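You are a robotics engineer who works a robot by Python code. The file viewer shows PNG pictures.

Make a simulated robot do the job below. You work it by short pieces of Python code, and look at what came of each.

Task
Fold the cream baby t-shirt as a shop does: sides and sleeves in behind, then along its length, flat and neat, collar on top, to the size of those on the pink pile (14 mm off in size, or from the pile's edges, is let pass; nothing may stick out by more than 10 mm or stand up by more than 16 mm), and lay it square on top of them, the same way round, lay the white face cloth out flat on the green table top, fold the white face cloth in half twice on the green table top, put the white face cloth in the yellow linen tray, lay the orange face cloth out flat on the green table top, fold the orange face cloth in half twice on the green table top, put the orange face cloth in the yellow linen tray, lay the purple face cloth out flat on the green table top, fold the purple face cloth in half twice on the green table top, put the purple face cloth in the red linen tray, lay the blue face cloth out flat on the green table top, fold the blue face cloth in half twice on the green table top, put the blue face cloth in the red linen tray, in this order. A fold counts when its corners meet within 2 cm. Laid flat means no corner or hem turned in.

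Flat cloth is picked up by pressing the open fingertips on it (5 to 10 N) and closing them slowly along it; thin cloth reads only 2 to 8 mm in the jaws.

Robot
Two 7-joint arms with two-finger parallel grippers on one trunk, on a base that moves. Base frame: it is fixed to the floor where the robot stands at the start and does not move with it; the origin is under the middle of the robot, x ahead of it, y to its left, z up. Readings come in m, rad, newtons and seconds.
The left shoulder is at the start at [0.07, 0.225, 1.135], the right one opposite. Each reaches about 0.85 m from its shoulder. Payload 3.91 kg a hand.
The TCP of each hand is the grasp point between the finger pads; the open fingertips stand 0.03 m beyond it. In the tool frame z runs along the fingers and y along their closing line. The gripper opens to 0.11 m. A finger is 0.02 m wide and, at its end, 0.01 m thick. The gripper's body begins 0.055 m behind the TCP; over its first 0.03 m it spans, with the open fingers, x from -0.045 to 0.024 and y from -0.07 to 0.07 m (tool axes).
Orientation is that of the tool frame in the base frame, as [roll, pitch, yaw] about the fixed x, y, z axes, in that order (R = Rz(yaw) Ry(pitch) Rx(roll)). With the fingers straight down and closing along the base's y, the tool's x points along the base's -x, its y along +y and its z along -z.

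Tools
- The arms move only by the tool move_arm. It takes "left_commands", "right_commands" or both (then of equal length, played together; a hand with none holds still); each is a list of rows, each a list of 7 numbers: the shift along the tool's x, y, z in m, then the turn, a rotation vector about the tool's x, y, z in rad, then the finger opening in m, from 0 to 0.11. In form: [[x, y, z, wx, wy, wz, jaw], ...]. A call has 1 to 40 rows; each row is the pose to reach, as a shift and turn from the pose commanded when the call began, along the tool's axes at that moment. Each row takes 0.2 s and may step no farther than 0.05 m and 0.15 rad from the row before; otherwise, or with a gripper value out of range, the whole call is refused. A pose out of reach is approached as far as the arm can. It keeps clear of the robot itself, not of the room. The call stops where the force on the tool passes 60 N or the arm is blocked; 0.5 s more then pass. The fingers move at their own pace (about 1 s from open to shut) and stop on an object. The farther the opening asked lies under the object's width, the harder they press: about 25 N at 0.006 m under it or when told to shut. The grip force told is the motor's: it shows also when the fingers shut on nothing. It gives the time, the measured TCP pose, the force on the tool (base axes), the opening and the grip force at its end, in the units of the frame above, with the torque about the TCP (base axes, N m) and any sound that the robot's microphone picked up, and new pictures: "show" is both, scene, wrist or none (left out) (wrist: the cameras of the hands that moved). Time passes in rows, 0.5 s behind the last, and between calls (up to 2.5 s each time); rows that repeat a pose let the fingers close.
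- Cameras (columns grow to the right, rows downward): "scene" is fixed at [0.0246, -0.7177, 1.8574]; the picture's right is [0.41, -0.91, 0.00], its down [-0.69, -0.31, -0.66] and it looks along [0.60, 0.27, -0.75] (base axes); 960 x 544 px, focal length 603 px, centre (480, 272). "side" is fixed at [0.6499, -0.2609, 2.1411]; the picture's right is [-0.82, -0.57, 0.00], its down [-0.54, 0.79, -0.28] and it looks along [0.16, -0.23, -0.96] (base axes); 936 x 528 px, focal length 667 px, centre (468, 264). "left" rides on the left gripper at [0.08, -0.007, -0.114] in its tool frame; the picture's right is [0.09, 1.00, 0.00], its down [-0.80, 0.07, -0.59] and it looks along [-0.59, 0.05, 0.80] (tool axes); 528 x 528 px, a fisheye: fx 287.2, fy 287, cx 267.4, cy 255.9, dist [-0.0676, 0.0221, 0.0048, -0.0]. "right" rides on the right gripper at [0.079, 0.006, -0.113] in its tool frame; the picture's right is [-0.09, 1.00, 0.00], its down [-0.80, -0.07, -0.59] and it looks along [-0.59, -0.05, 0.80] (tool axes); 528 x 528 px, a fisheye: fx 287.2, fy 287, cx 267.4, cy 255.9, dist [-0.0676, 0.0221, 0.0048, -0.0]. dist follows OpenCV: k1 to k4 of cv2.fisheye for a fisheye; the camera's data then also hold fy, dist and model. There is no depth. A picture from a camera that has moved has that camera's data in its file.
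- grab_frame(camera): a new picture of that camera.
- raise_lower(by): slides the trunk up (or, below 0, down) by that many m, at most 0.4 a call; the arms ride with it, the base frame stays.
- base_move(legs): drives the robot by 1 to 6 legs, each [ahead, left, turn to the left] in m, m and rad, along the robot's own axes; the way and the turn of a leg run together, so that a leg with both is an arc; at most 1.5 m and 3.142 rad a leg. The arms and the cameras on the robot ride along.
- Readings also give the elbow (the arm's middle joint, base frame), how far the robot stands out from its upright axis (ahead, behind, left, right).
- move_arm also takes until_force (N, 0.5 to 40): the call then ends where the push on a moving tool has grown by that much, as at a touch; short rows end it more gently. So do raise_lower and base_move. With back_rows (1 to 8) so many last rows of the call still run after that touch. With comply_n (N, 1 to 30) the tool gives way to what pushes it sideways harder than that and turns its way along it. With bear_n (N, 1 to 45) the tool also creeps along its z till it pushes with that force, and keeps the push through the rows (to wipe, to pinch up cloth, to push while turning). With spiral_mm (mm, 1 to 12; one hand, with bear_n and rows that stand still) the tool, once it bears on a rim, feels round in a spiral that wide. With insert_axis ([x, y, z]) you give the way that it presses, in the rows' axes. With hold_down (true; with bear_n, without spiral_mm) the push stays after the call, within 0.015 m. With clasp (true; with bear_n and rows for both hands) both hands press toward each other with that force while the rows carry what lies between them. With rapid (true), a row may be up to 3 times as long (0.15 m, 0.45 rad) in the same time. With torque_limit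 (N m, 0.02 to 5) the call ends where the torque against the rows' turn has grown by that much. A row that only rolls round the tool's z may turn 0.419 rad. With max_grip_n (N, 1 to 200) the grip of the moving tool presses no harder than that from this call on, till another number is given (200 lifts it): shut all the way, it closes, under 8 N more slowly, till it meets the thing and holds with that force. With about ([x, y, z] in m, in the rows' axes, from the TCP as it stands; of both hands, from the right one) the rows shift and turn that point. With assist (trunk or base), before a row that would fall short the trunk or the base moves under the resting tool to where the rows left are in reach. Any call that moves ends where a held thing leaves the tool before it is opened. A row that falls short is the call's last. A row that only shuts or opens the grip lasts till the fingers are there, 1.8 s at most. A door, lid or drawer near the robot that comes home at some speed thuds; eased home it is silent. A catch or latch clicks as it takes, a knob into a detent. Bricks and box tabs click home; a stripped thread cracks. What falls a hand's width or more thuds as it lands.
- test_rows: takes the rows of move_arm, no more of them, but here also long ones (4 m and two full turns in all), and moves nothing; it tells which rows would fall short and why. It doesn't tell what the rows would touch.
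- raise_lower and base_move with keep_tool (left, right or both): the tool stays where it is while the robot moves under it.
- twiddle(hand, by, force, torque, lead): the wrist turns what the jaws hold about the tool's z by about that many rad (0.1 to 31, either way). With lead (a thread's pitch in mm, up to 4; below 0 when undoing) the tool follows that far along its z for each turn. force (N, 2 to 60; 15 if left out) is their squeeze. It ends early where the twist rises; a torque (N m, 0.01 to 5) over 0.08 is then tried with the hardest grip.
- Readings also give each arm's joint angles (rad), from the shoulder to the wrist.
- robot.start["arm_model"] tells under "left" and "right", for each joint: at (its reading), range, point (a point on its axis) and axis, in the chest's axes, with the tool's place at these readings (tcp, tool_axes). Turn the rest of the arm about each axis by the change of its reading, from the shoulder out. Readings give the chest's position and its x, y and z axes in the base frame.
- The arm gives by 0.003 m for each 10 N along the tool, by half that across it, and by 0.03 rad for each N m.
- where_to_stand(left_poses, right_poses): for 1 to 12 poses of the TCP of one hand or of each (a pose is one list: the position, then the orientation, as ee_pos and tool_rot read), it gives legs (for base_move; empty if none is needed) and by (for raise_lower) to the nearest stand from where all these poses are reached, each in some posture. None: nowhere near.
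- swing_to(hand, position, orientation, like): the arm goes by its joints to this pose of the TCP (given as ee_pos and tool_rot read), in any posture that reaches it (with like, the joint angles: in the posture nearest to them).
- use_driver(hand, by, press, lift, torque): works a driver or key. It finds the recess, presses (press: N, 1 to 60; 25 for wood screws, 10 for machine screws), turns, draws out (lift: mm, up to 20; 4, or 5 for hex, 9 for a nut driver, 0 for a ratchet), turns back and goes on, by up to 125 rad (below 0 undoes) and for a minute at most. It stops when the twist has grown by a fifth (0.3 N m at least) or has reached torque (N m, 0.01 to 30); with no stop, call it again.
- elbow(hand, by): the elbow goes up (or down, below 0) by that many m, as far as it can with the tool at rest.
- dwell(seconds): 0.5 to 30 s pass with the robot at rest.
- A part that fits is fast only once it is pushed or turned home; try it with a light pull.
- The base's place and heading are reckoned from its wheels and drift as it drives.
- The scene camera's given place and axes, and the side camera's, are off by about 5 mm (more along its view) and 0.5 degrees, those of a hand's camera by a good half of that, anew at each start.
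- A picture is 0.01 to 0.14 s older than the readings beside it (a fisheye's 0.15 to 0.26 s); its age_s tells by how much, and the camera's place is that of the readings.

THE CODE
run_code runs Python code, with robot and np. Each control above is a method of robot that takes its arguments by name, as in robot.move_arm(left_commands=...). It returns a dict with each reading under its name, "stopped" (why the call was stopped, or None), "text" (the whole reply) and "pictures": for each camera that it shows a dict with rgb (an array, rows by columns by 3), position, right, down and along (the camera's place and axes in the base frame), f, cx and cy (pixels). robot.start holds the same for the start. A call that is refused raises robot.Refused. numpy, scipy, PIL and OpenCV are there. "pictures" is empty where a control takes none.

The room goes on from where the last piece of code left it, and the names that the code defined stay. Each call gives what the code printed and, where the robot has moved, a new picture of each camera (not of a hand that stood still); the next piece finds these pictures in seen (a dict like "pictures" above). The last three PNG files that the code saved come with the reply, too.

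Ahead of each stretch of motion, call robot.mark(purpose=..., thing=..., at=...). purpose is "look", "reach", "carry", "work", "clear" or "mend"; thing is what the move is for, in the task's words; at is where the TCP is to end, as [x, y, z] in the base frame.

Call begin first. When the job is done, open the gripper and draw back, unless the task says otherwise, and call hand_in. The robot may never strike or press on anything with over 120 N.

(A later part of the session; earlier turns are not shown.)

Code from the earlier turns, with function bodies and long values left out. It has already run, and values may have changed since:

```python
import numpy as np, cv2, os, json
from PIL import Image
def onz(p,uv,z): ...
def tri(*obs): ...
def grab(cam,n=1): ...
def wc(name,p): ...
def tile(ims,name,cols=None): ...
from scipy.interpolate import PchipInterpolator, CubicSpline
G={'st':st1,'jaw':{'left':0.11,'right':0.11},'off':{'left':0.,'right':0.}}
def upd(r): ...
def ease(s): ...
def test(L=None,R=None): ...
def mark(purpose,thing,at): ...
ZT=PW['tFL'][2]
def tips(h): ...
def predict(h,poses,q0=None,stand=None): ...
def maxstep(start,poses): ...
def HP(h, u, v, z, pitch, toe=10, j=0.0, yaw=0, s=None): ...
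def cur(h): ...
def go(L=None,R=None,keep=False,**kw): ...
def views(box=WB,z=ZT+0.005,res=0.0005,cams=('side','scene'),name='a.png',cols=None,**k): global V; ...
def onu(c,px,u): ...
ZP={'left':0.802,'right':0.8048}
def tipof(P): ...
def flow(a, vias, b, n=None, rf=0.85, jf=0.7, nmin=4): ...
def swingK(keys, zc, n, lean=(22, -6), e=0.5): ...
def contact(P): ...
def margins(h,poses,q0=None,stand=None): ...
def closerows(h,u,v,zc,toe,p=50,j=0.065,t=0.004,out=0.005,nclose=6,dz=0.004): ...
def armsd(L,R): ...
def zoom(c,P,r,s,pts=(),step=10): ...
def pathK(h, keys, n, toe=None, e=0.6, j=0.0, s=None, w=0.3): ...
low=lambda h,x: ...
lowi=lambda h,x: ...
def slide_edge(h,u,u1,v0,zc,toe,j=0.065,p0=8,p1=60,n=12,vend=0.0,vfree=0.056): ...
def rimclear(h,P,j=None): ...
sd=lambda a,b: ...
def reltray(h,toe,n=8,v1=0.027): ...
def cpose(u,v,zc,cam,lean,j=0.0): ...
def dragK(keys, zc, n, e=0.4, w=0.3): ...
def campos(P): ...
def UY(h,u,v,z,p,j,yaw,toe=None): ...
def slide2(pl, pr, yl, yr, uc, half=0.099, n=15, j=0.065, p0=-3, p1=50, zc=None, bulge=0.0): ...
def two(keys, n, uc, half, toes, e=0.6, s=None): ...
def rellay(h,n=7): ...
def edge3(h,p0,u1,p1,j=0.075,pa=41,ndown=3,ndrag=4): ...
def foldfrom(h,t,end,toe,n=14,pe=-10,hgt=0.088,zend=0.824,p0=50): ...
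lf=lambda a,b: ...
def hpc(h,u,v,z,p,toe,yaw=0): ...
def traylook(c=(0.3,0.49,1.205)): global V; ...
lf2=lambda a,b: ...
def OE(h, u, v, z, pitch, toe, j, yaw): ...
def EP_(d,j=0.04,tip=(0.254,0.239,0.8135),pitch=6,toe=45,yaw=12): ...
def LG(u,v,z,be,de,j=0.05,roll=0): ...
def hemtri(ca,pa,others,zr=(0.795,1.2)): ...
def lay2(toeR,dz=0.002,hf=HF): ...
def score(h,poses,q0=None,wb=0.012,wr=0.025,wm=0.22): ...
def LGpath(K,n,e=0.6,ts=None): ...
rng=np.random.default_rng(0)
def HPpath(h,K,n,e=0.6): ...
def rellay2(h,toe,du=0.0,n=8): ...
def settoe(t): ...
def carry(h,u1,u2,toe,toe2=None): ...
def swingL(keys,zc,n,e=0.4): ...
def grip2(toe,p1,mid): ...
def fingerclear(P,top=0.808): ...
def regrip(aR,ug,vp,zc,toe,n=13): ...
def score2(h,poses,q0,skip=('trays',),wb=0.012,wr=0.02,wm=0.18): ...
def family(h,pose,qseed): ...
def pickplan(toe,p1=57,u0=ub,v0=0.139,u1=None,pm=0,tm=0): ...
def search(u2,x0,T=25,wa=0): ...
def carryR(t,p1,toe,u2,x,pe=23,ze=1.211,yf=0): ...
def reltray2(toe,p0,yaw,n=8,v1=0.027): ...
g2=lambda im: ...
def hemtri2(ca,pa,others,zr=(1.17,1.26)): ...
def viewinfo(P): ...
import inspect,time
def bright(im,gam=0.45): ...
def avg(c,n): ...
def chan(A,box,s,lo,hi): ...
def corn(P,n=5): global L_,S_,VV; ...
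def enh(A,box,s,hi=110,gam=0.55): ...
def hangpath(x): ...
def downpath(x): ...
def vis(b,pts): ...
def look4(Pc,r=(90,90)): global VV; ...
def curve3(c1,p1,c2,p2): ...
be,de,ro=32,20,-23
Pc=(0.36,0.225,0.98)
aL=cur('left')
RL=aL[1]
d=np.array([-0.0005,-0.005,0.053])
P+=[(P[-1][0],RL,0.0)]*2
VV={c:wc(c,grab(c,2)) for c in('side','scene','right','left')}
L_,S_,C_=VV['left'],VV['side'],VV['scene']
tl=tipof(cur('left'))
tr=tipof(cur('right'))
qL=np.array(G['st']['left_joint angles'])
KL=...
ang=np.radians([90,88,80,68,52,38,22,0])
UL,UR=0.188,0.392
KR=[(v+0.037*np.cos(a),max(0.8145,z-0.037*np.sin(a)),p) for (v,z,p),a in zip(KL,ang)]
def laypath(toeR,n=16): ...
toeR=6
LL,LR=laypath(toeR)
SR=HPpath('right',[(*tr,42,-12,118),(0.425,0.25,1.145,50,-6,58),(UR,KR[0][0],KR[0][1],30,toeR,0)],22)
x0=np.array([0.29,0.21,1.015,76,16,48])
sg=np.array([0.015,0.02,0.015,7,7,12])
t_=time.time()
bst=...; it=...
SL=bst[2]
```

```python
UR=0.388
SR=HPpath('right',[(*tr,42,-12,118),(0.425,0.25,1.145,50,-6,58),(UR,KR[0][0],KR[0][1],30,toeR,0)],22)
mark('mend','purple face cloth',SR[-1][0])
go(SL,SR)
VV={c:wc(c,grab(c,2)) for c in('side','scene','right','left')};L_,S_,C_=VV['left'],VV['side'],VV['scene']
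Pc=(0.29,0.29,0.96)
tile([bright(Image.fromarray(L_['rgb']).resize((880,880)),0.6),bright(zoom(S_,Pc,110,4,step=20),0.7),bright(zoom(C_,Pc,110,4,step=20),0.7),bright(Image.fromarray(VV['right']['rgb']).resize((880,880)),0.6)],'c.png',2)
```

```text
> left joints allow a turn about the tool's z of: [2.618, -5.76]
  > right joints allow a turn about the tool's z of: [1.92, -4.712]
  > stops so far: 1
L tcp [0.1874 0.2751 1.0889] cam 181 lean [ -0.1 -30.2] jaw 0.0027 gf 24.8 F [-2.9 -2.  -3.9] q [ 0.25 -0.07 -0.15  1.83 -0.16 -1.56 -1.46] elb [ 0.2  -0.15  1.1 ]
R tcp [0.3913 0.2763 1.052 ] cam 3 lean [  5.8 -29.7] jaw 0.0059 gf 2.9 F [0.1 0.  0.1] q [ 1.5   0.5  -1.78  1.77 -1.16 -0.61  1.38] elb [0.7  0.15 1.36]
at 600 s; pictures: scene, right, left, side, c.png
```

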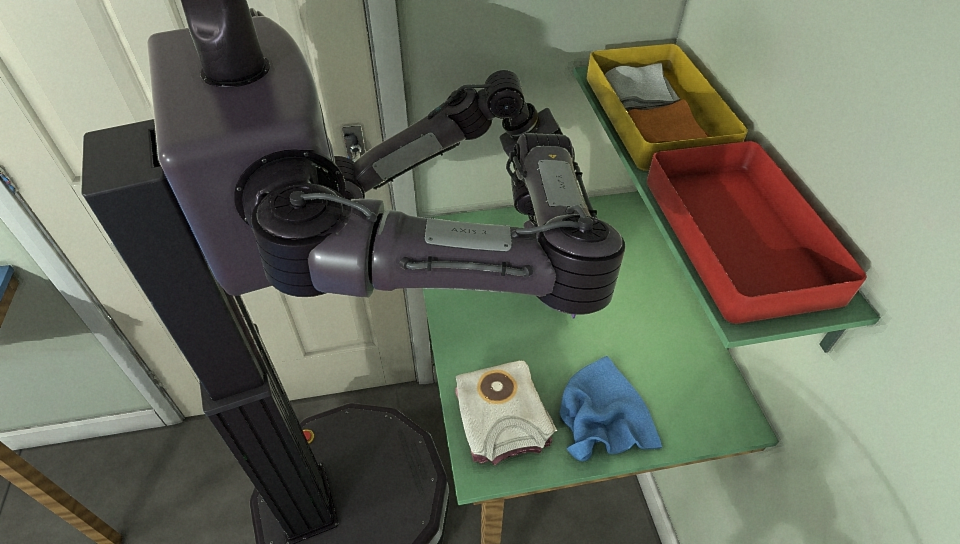

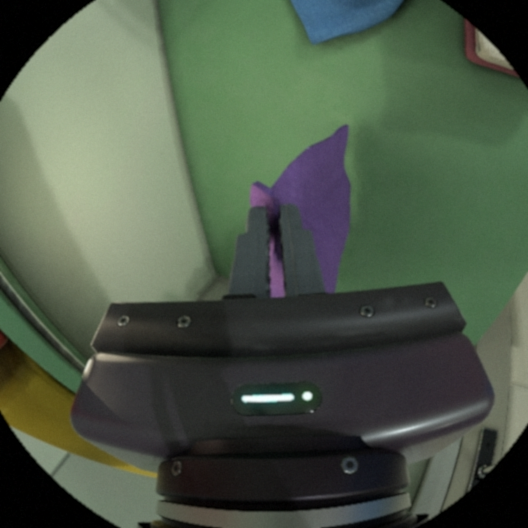

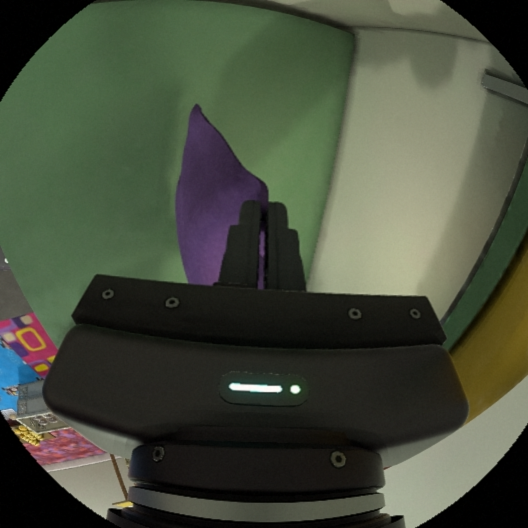

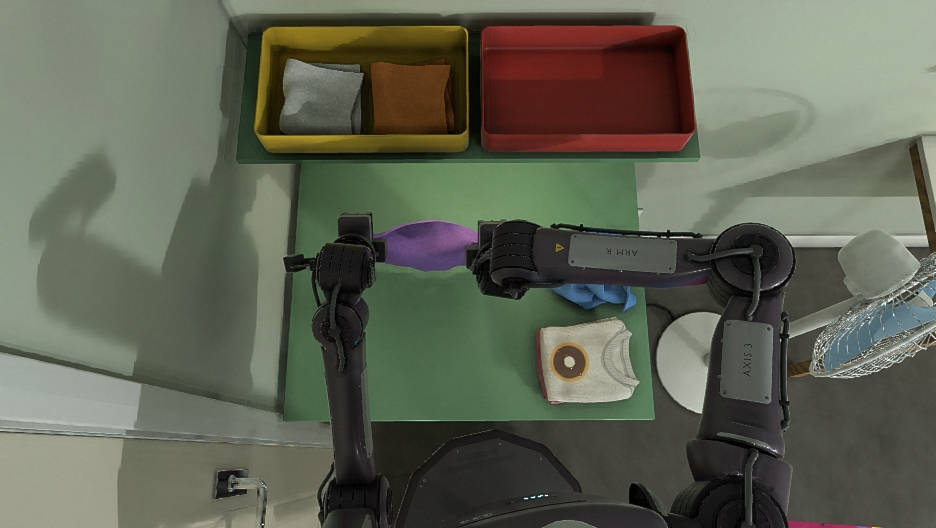

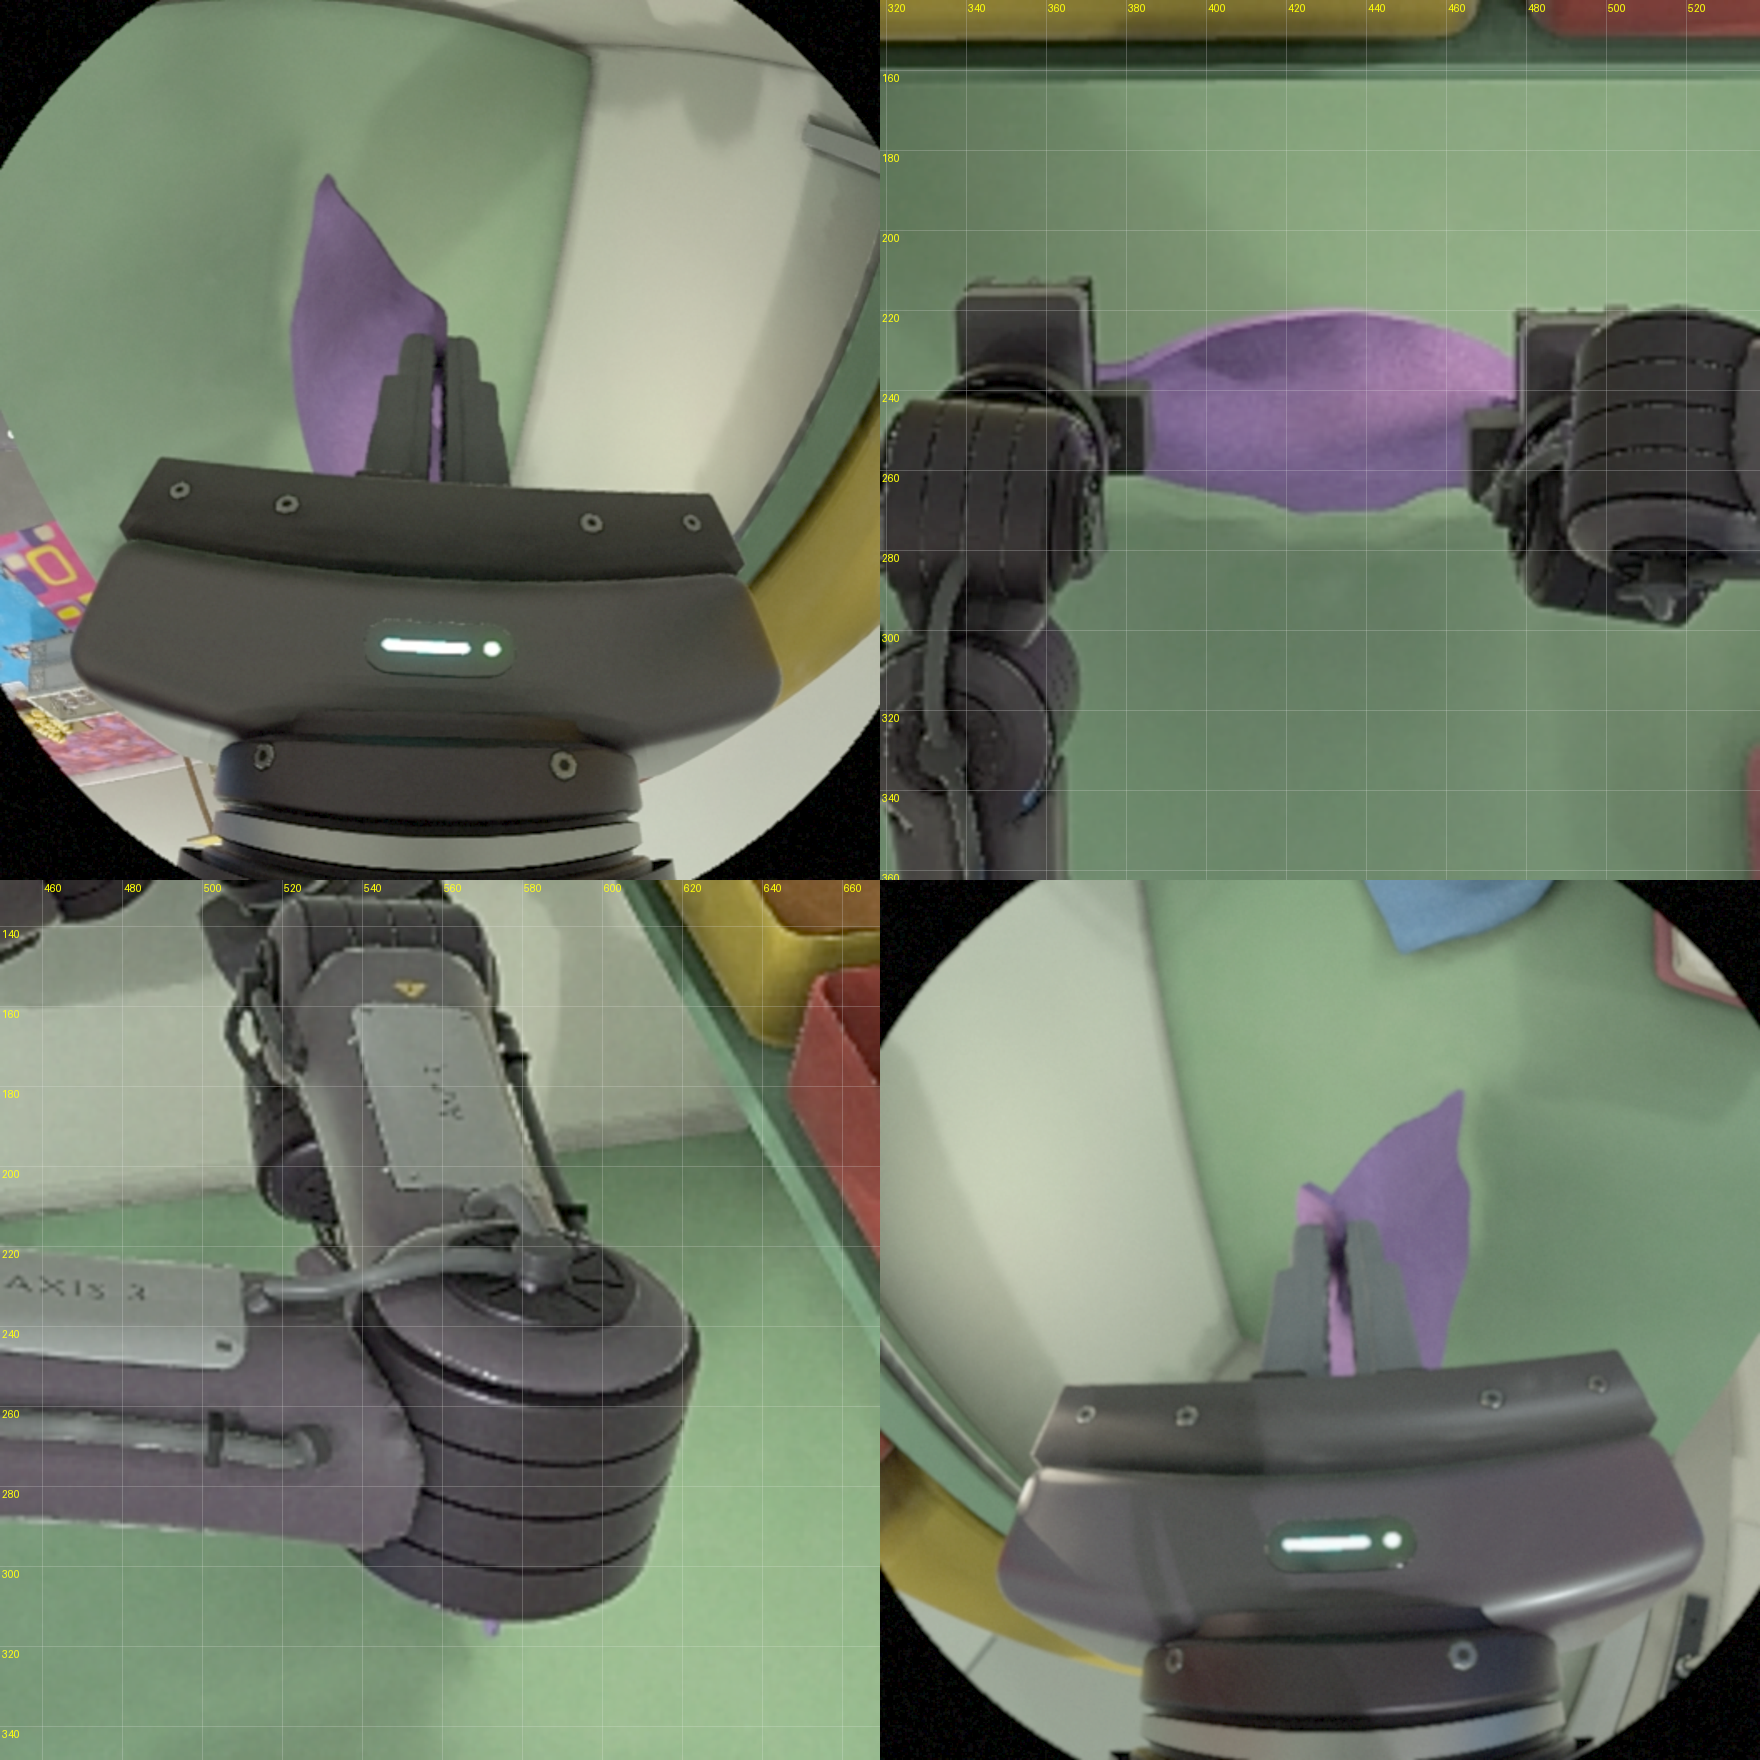

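```python
print(tri((VV['right'],(347,125)),(C_,(572,317))))
for z in(0.81,0.82,0.83,0.84):print(z,onz(L_,(197,104),z),onz(VV['right'],(347,125),z))
UR=0.392;LL,LR=laypath(toeR)
print(margins('left',LL),margins('right',LR),armsd(LL,LR).min(),maxstep(cur('left'),LL),maxstep(cur('right'),LR),sep='\n');print(test(LL,LR))
print([np.round(low('left',p),3) for p in LL[-2:]],[np.round(low('right',p),3) for p in LR[-2:]])
```

```text
(array([0.3902, 0.304 , 0.8232]), [np.float64(0.0009253305309139642), np.float64(0.0009253305309140607)])
0.81 [0.1509 0.3276 0.81  ] [0.3865 0.3083 0.81  ]
0.82 [0.1499 0.3245 0.82  ] [0.3894 0.3057 0.82  ]
0.83 [0.1488 0.3215 0.83  ] [0.3922 0.3031 0.83  ]
0.84 [0.1477 0.3185 0.84  ] [0.3951 0.3005 0.84  ]
mar 0.37@0 j1 body 0.028@0 err 0.000  q [-0.71  0.37 -0.34  1.86  0.19 -0.32 -1.4 ]
mar 0.26@15 j2 body 0.037@15 err 0.000 pile 0.038 q [ 0.95  0.13 -2.3   1.65 -0.67 -1.46  1.54]
0.124
0.6775762823977385
0.6218526785016151
every row is in reach
[array([0.188, 0.033, 0.816]), array([0.188, 0.023, 0.806])] [array([0.392, 0.069, 0.812]), array([0.392, 0.06 , 0.808])]
at 601 s; pictures: scene, side
```

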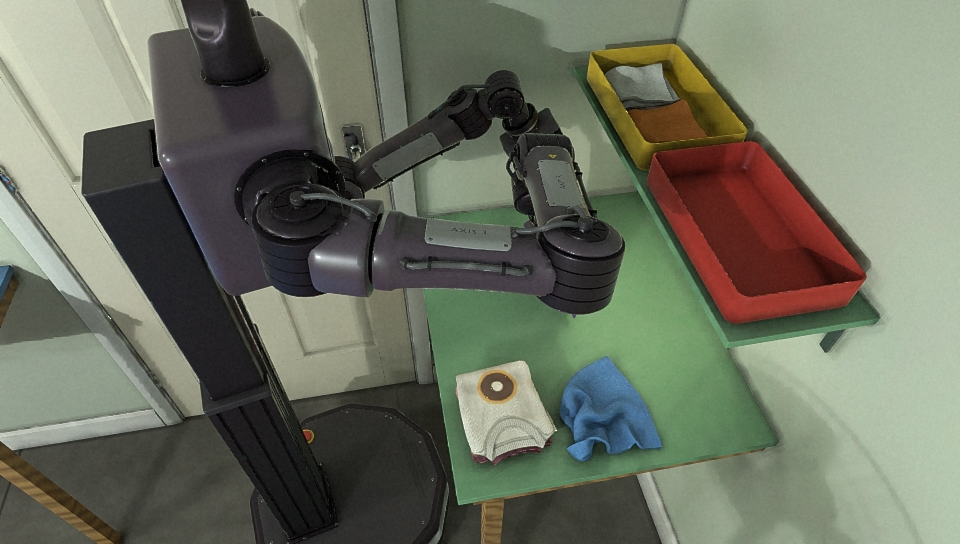

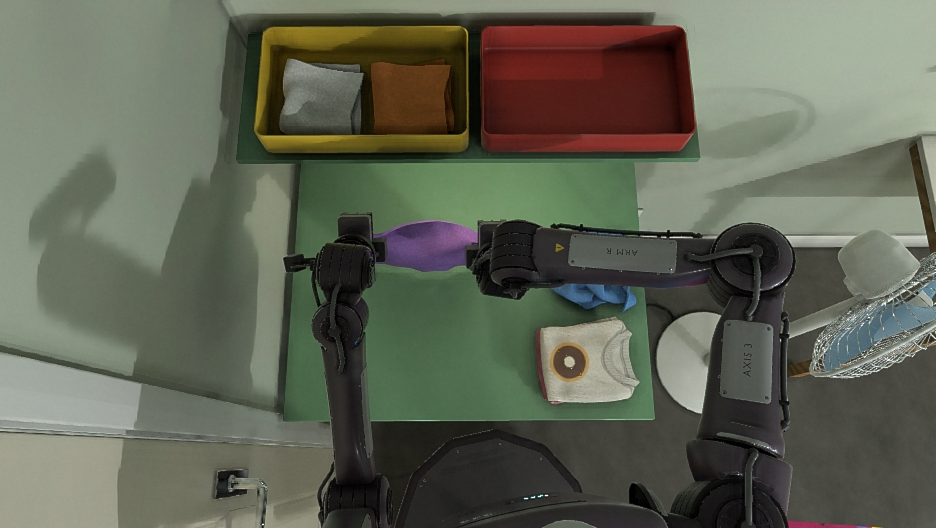

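```python
KR=[(v+o*np.cos(a),max(0.8145,z-o*np.sin(a)),p) for (v,z,p),a,o in zip(KL,ang,[0.037,0.031,0.028,0.028,0.028,0.028,0.029,0.030])]
LL,LR=laypath(toeR)
mark('mend','purple face cloth',LR[-1][0])
go(LL,LR)
views((0.10,-0.02,0.48,0.34),ZT+0.004,0.0005,cams=('side','scene','left','right'),cols=2)
```

```text
> left joints allow a turn about the tool's z of: [2.094, -1.571]
  > right joints allow a turn about the tool's z of: [4.538, -5.411]
  > stops so far: 1
L tcp [0.1883 0.0066 0.8347] cam 181 lean [  0.7 -44.6] jaw 0.0027 gf 25.5 F [-2.2 -0.9 -3. ] q [-0.73  0.31 -0.27  1.87  0.13 -0.32 -1.44] elb [ 0.15 -0.44  1.15]
R tcp [0.3948 0.037  0.8348] cam 4 lean [  5.9 -44.8] jaw 0.0059 gf 2.4 F [-0.3 -0.1 -0.1] q [ 0.93  0.12 -2.28  1.64 -0.73 -1.48  1.59] elb [0.6  0.08 1.19]
at 605 s; pictures: scene, right, left, side, a.png
```

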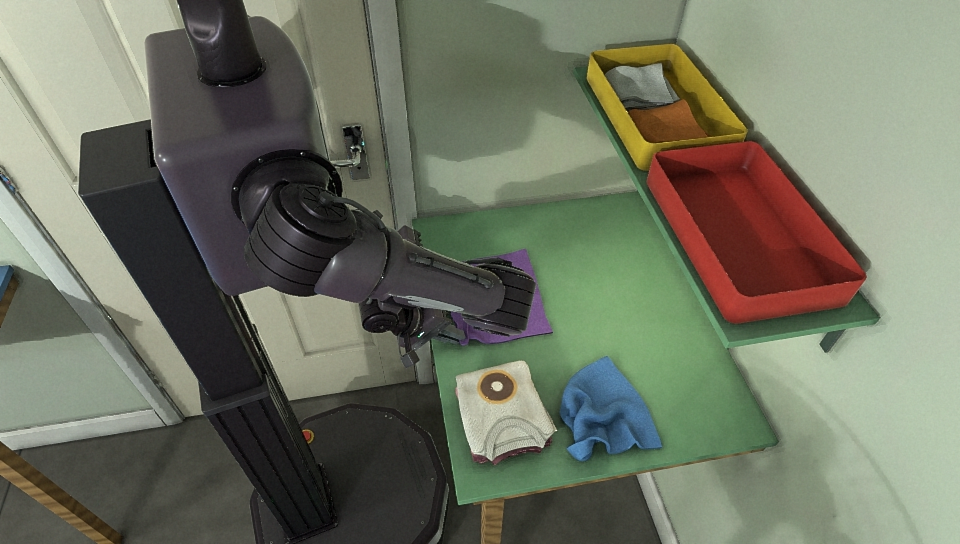

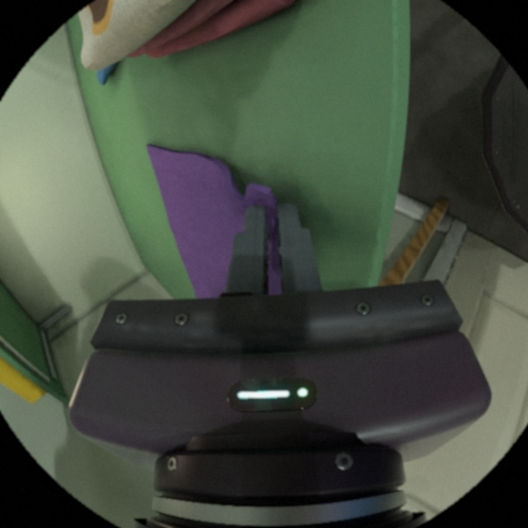

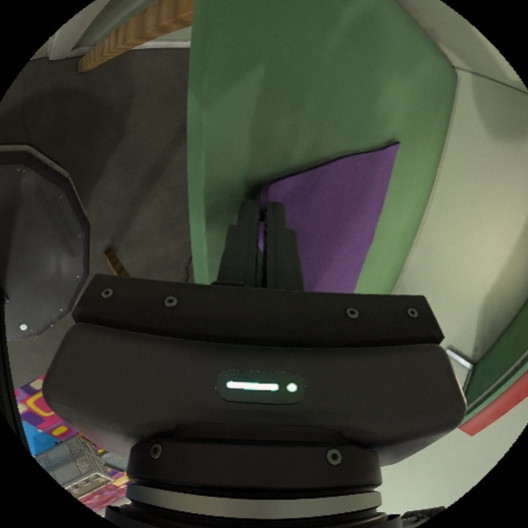

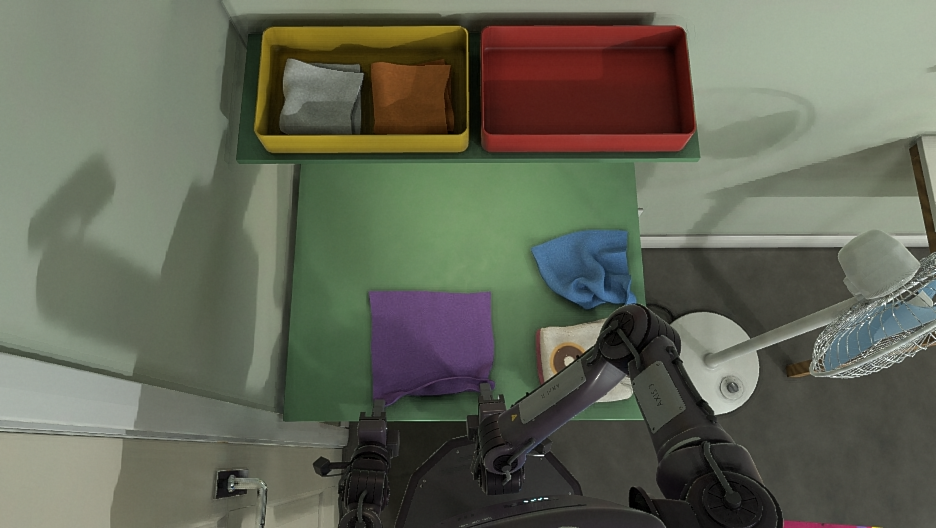

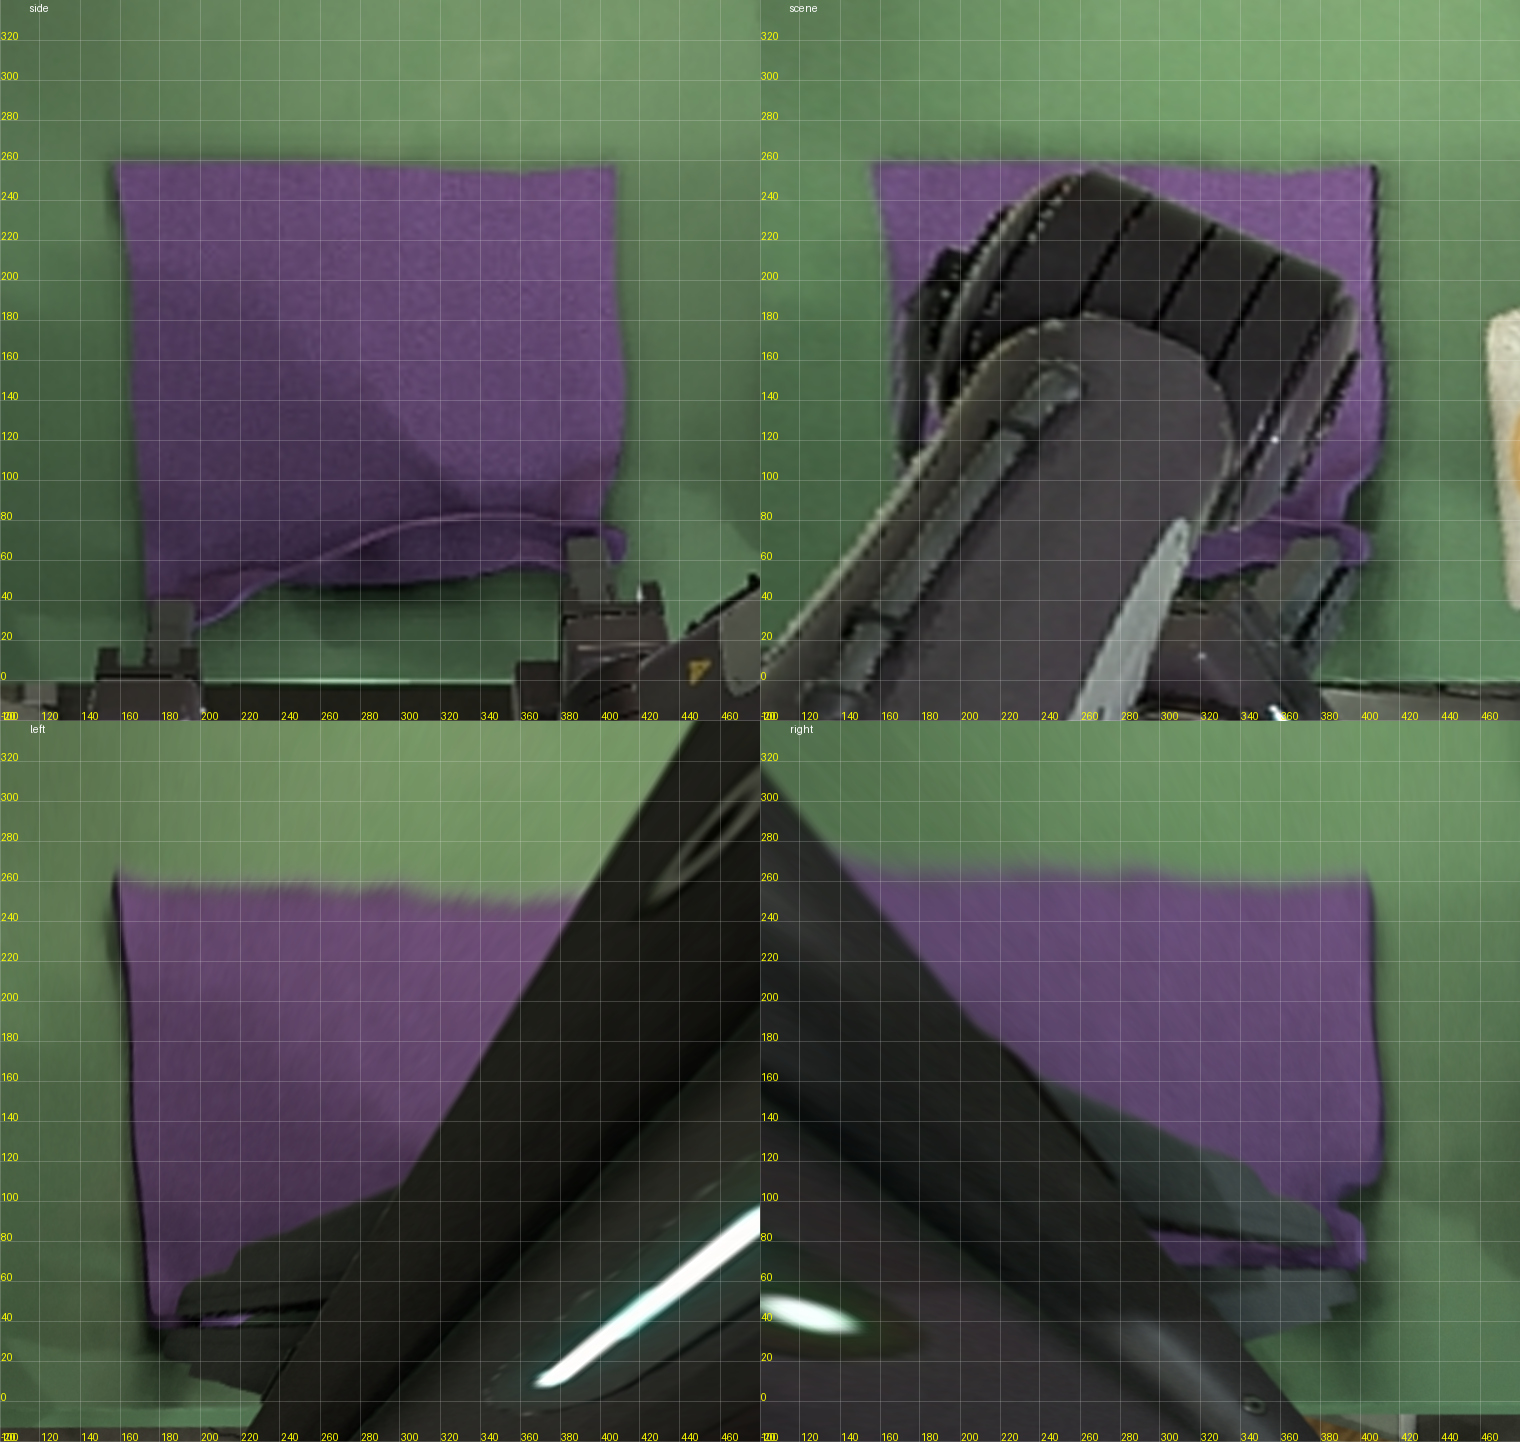

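```python
u,v,z=tips('right')[2];j0=G['st']['right_opening'];n=11
K=np.array([(v,z,j0),(v-0.002,z-0.001,0.022),(v-0.010,z-0.002,0.046),(0.018,z-0.003,0.056),(-0.012,z-0.004,0.06),(-0.024,z-0.021,0.062)])
f=PchipInterpolator([0,2,4.5,7,9,11],K)(np.arange(1,n+1))
PR=[HP('right',u,x[0],x[1],45,toeR,x[2],0,'low') for x in f];PR=[(p,R,max(0.02,PR[min(i+1,n-1)][2])) for i,(p,R,j) in enumerate(PR)]
PL=rellay2('left',-1);PL=[(cur('left')[0],cur('left')[1],0.0)]*(n-len(PL))+PL
print(margins('left',PL),margins('right',PR),fingerclear(PR,0.8),fingerclear(PL,0.8),sep='\n')
mark('clear','purple face cloth',PR[-1][0])
go(PL,PR);r=robot.dwell(seconds=0.6);upd(r)
views((0.10,-0.04,0.48,0.30),ZT+0.004,0.0005,cams=('side','scene','left','right'),cols=2)
```

```text
mar 0.33@9 j0 body 0.054@4 err 0.000  q [-0.82  0.33 -0.27  1.89  0.16 -0.26 -1.45]
mar 0.27@0 j2 body 0.036@10 err 0.000  q [ 0.8   0.1  -2.26  1.65 -0.74 -1.61  1.58]
[ 0.001  0.    -0.     0.001  0.001  0.001  0.001  0.004  0.013  0.019  0.023]
[0.007 0.007 0.007 0.007 0.002 0.003 0.003 0.01  0.016 0.022 0.024]
  > left joints allow a turn about the tool's z of: [1.92, -1.745]
  > right joints allow a turn about the tool's z of: [2.443, -1.745]
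  > stops so far: 1
L tcp [ 0.1882 -0.025   0.8328] cam 181 lean [  1.1 -45. ] jaw 0.0576 gf 0.1 F [-1.6 -0.5 -1.9] q [-0.82  0.32 -0.26  1.89  0.15 -0.25 -1.46] elb [ 0.15 -0.45  1.17]
R tcp [ 0.3947 -0.0229  0.8337] cam 4 lean [  6.2 -44.6] jaw 0.0617 gf 0.1 F [0.  0.2 0.5] q [ 0.8   0.1  -2.27  1.66 -0.72 -1.62  1.57] elb [0.61 0.06 1.16]
at 609 s; pictures: scene, right, left, side, a.png
```

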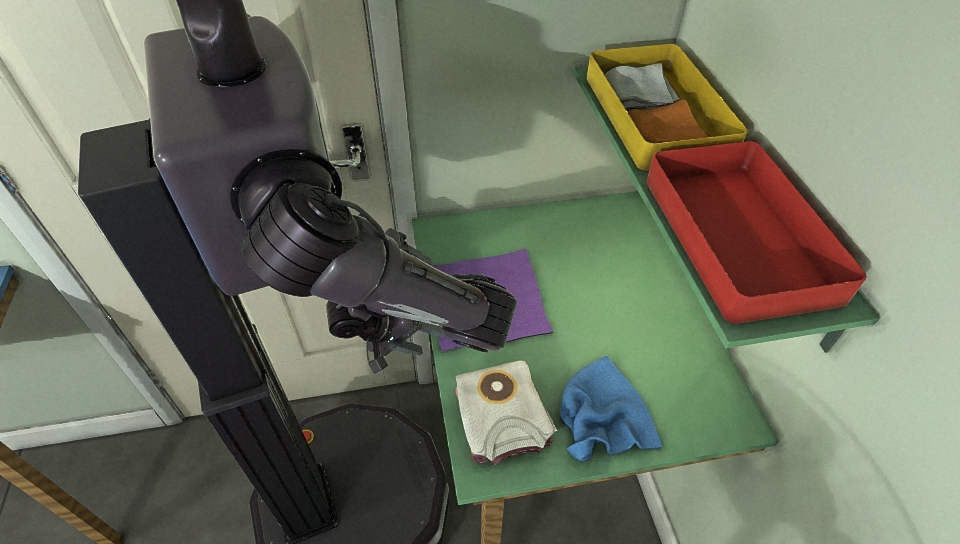

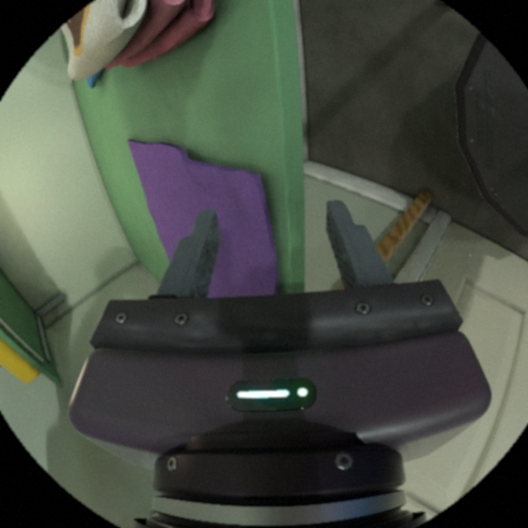

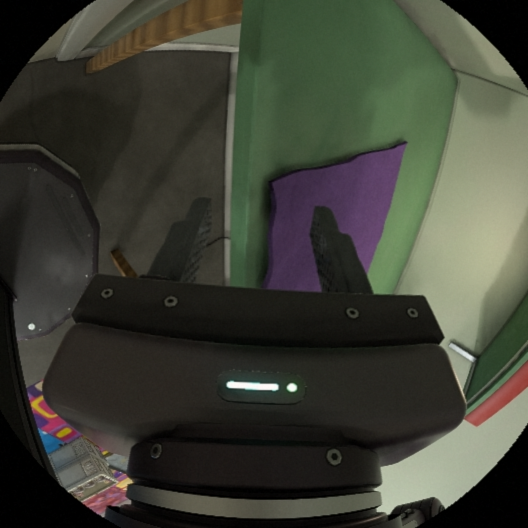

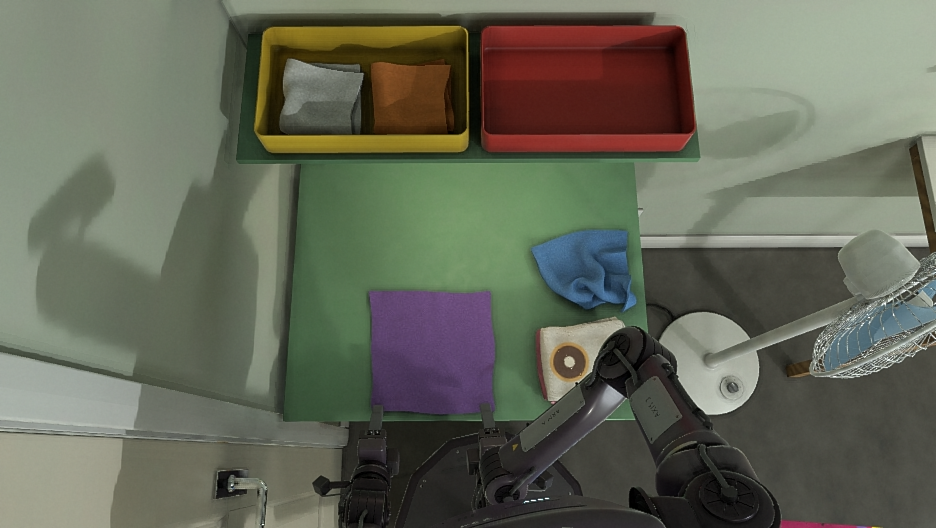

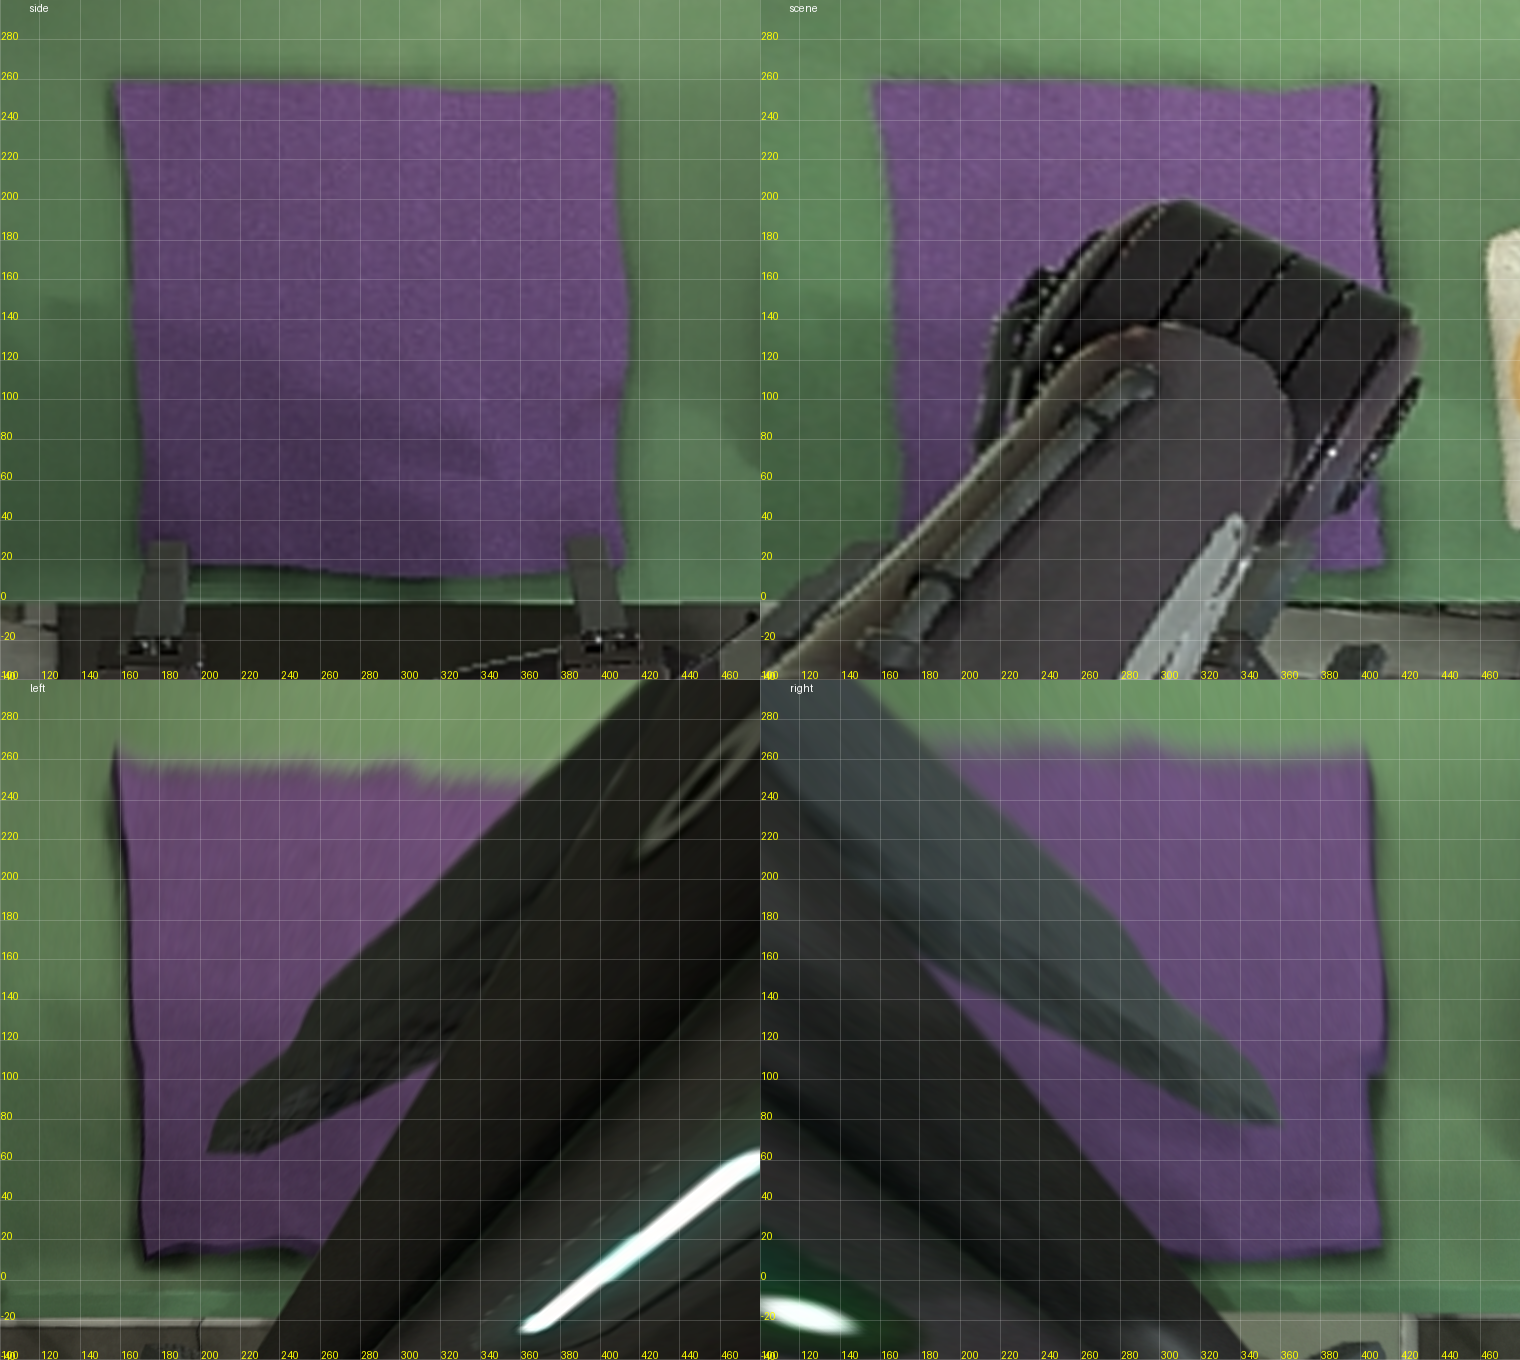

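```python
settoe(24)
EL=edge3('left',(0.192,0.038),0.190,67,ndown=4,ndrag=5);ER=edge3('right',(0.392,0.040),0.391,50,ndown=4,ndrag=5)
CL=closerows('left',0.190,0,ZP['left'],-1,p=67,j=0.06);CR=closerows('right',0.391,0,ZP['right'],24,p=50,j=0.06)
FL=foldfrom('left',tipof(CL[-1]),(0.178,0.191),-1,16,p0=67);FR=foldfrom('right',tipof(CR[-1]),(0.386,0.190),24,16,p0=50)
print(maxstep(cur('left'),EL+CL+FL),maxstep(cur('right'),ER+CR+FR))
print(margins('left',EL+CL),margins('left',EL+CL+FL),margins('right',ER+CR),margins('right',ER+CR+FR),armsd(EL+CL+FL,ER+CR+FR).min(),sep='\n')
print(fingerclear(EL,0.8),fingerclear(ER,0.8))
```

```text
0.9594324230963103 0.9578502768860624
mar 0.36@0 j0 body 0.051@8 err 0.000  q [-0.77  0.27 -0.29  1.59  0.21  0.37 -1.44]
mar 0.31@21 j0 body 0.028@34 err 0.000 handle 0.050 q [ 0.34 -0.04 -0.17  1.1  -0.16 -1.62 -1.45]
mar 0.00@1 j2 body 0.005@6 err 0.061  q [ 0.79 -0.16 -2.57  1.51 -1.47 -1.71  2.6 ]
mar 0.00@1 j2 body 0.002@22 err 0.061 pile 0.029 q [ 1.45  0.28 -2.56  1.34 -0.14  0.31  1.51]
0.12
[0.021 0.018 0.009 0.002 0.002 0.002 0.002 0.002 0.002] [0.018 0.014 0.013 0.002 0.002 0.002 0.002 0.002 0.002]
at 609 s; pictures: none, as the robot has not moved
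```

```python
for to in(0,4,7,10,14):
  for p1 in(50,58):
    settoe(to);ER=edge3('right',(0.392,0.040),0.391,p1,ndown=4,ndrag=5);CR=closerows('right',0.391,0,ZP['right'],to,p=p1,j=0.06);FR=foldfrom('right',tipof(CR[-1]),(0.386,0.190),to,16,p0=p1)
    print(to,p1,margins('right',ER+CR),'|',margins('right',ER+CR+FR),armsd(EL+CL+FL,ER+CR+FR).min())
```

```text
0 50 mar 0.27@17 j5 body 0.027@8 err 0.000  q [ 0.66  0.07 -2.19  1.51 -0.7  -1.73  1.49] | mar 0.18@31 j4 body 0.011@31 err 0.000  q [ 0.43 -0.09 -0.19  0.95 -1.24 -1.49  0.08] 0.1
0 58 mar 0.17@17 j5 body 0.017@8 err 0.000  q [ 0.63 -0.01 -2.27  1.4  -0.65 -1.83  1.51] | mar 0.17@17 j5 body 0.015@32 err 0.000  q [ 0.43 -0.08 -0.2   0.94 -1.25 -1.48  0.1 ] 0.1
4 50 mar 0.22@8 j2 body 0.025@8 err 0.000  q [ 0.72  0.05 -2.28  1.55 -0.69 -1.7   1.55] | mar 0.03@30 j4 body 0.025@8 err 0.000  q [ 0.63  0.13 -0.72  0.91 -1.41 -0.9   0.52] 0.114
4 58 mar 0.15@8 j2 body 0.017@8 err 0.000  q [ 0.68 -0.02 -2.35  1.44 -0.64 -1.81  1.56] | mar 0.05@31 j4 body 0.017@8 err 0.000  q [ 0.66  0.15 -0.79  0.91 -1.4  -0.83  0.56] 0.114
7 50 mar 0.15@8 j2 body 0.024@8 err 0.000  q [ 0.77  0.03 -2.36  1.57 -0.67 -1.67  1.59] | mar 0.15@8 j2 body 0.024@8 err 0.000  q [ 0.9   0.29 -1.37  1.03 -1.24 -0.31  0.81] 0.12
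7 58 mar 0.09@8 j2 body 0.016@8 err 0.000  q [ 0.72 -0.03 -2.42  1.46 -0.62 -1.79  1.59] | mar 0.09@8 j2 body 0.016@8 err 0.000  q [ 0.85  0.28 -1.25  1.01 -1.27 -0.4   0.76] 0.12
10 50 mar 0.08@8 j2 body 0.021@8 err 0.000  q [ 0.83  0.   -2.44  1.6  -0.62 -1.65  1.62] | mar 0.08@8 j2 body 0.021@8 err 0.000  q [ 1.05  0.34 -1.67  1.12 -1.07 -0.07  0.95] 0.124
10 58 mar 0.04@8 j2 body 0.014@8 err 0.000  q [ 0.76 -0.06 -2.5   1.49 -0.56 -1.77  1.6 ] | mar 0.04@8 j2 body 0.014@8 err 0.000  q [ 0.87  0.33 -1.32  1.07 -1.21 -0.31  0.78] 0.124
14 50 mar 0.00@2 j2 body 0.014@6 err 0.008  q [ 0.89 -0.05 -2.56  1.63 -0.51 -1.62  1.63] | mar 0.00@2 j2 body 0.014@6 err 0.008  q [ 0.62  0.29 -0.85  1.06 -1.3  -0.6   0.53] 0.126
14 58 mar 0.00@2 j2 body 0.009@6 err 0.008  q [ 0.79 -0.09 -2.56  1.51 -0.64 -1.75  1.73] | mar 0.00@2 j2 body 0.009@6 err 0.008  q [ 0.64  0.3  -0.88  1.06 -1.29 -0.57  0.55] 0.126
at 609 s; pictures: none, as the robot has not moved
```

```python
settoe(6)
ER=edge3('right',(0.392,0.040),0.391,50,ndown=4,ndrag=5);CR=closerows('right',0.391,0,ZP['right'],6,p=50,j=0.06)
mark('reach','purple face cloth',EL[-1][0])
go(EL,ER,keep=True)
views((0.10,-0.05,0.48,0.27),ZT+0.003,0.0005,cams=('side','scene','left','right'),cols=2)
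```

```text
> left joints allow a turn about the tool's z of: [2.269, -2.269]
  > right joints allow a turn about the tool's z of: [1.92, -2.094]
  > stops so far: 1
L tcp [ 0.1906 -0.0396  0.7868] cam 181 lean [  0.9 -67.4] jaw 0.0604 gf 1.3 F [-2.3 -1.3 -0.7] q [-0.71  0.25 -0.31  1.45  0.22  0.46 -1.43] elb [ 0.17 -0.43  1.15]
R tcp [ 0.3939 -0.0414  0.7988] cam 5 lean [  6.  -50.2] jaw 0.0604 gf 2.7 F [0.2 4.5 4.8] q [ 0.7  -0.04 -2.38  1.44 -0.7  -1.66  1.65] elb [0.57 0.03 1.14]
at 611 s; pictures: scene, right, left, side, a.png
```

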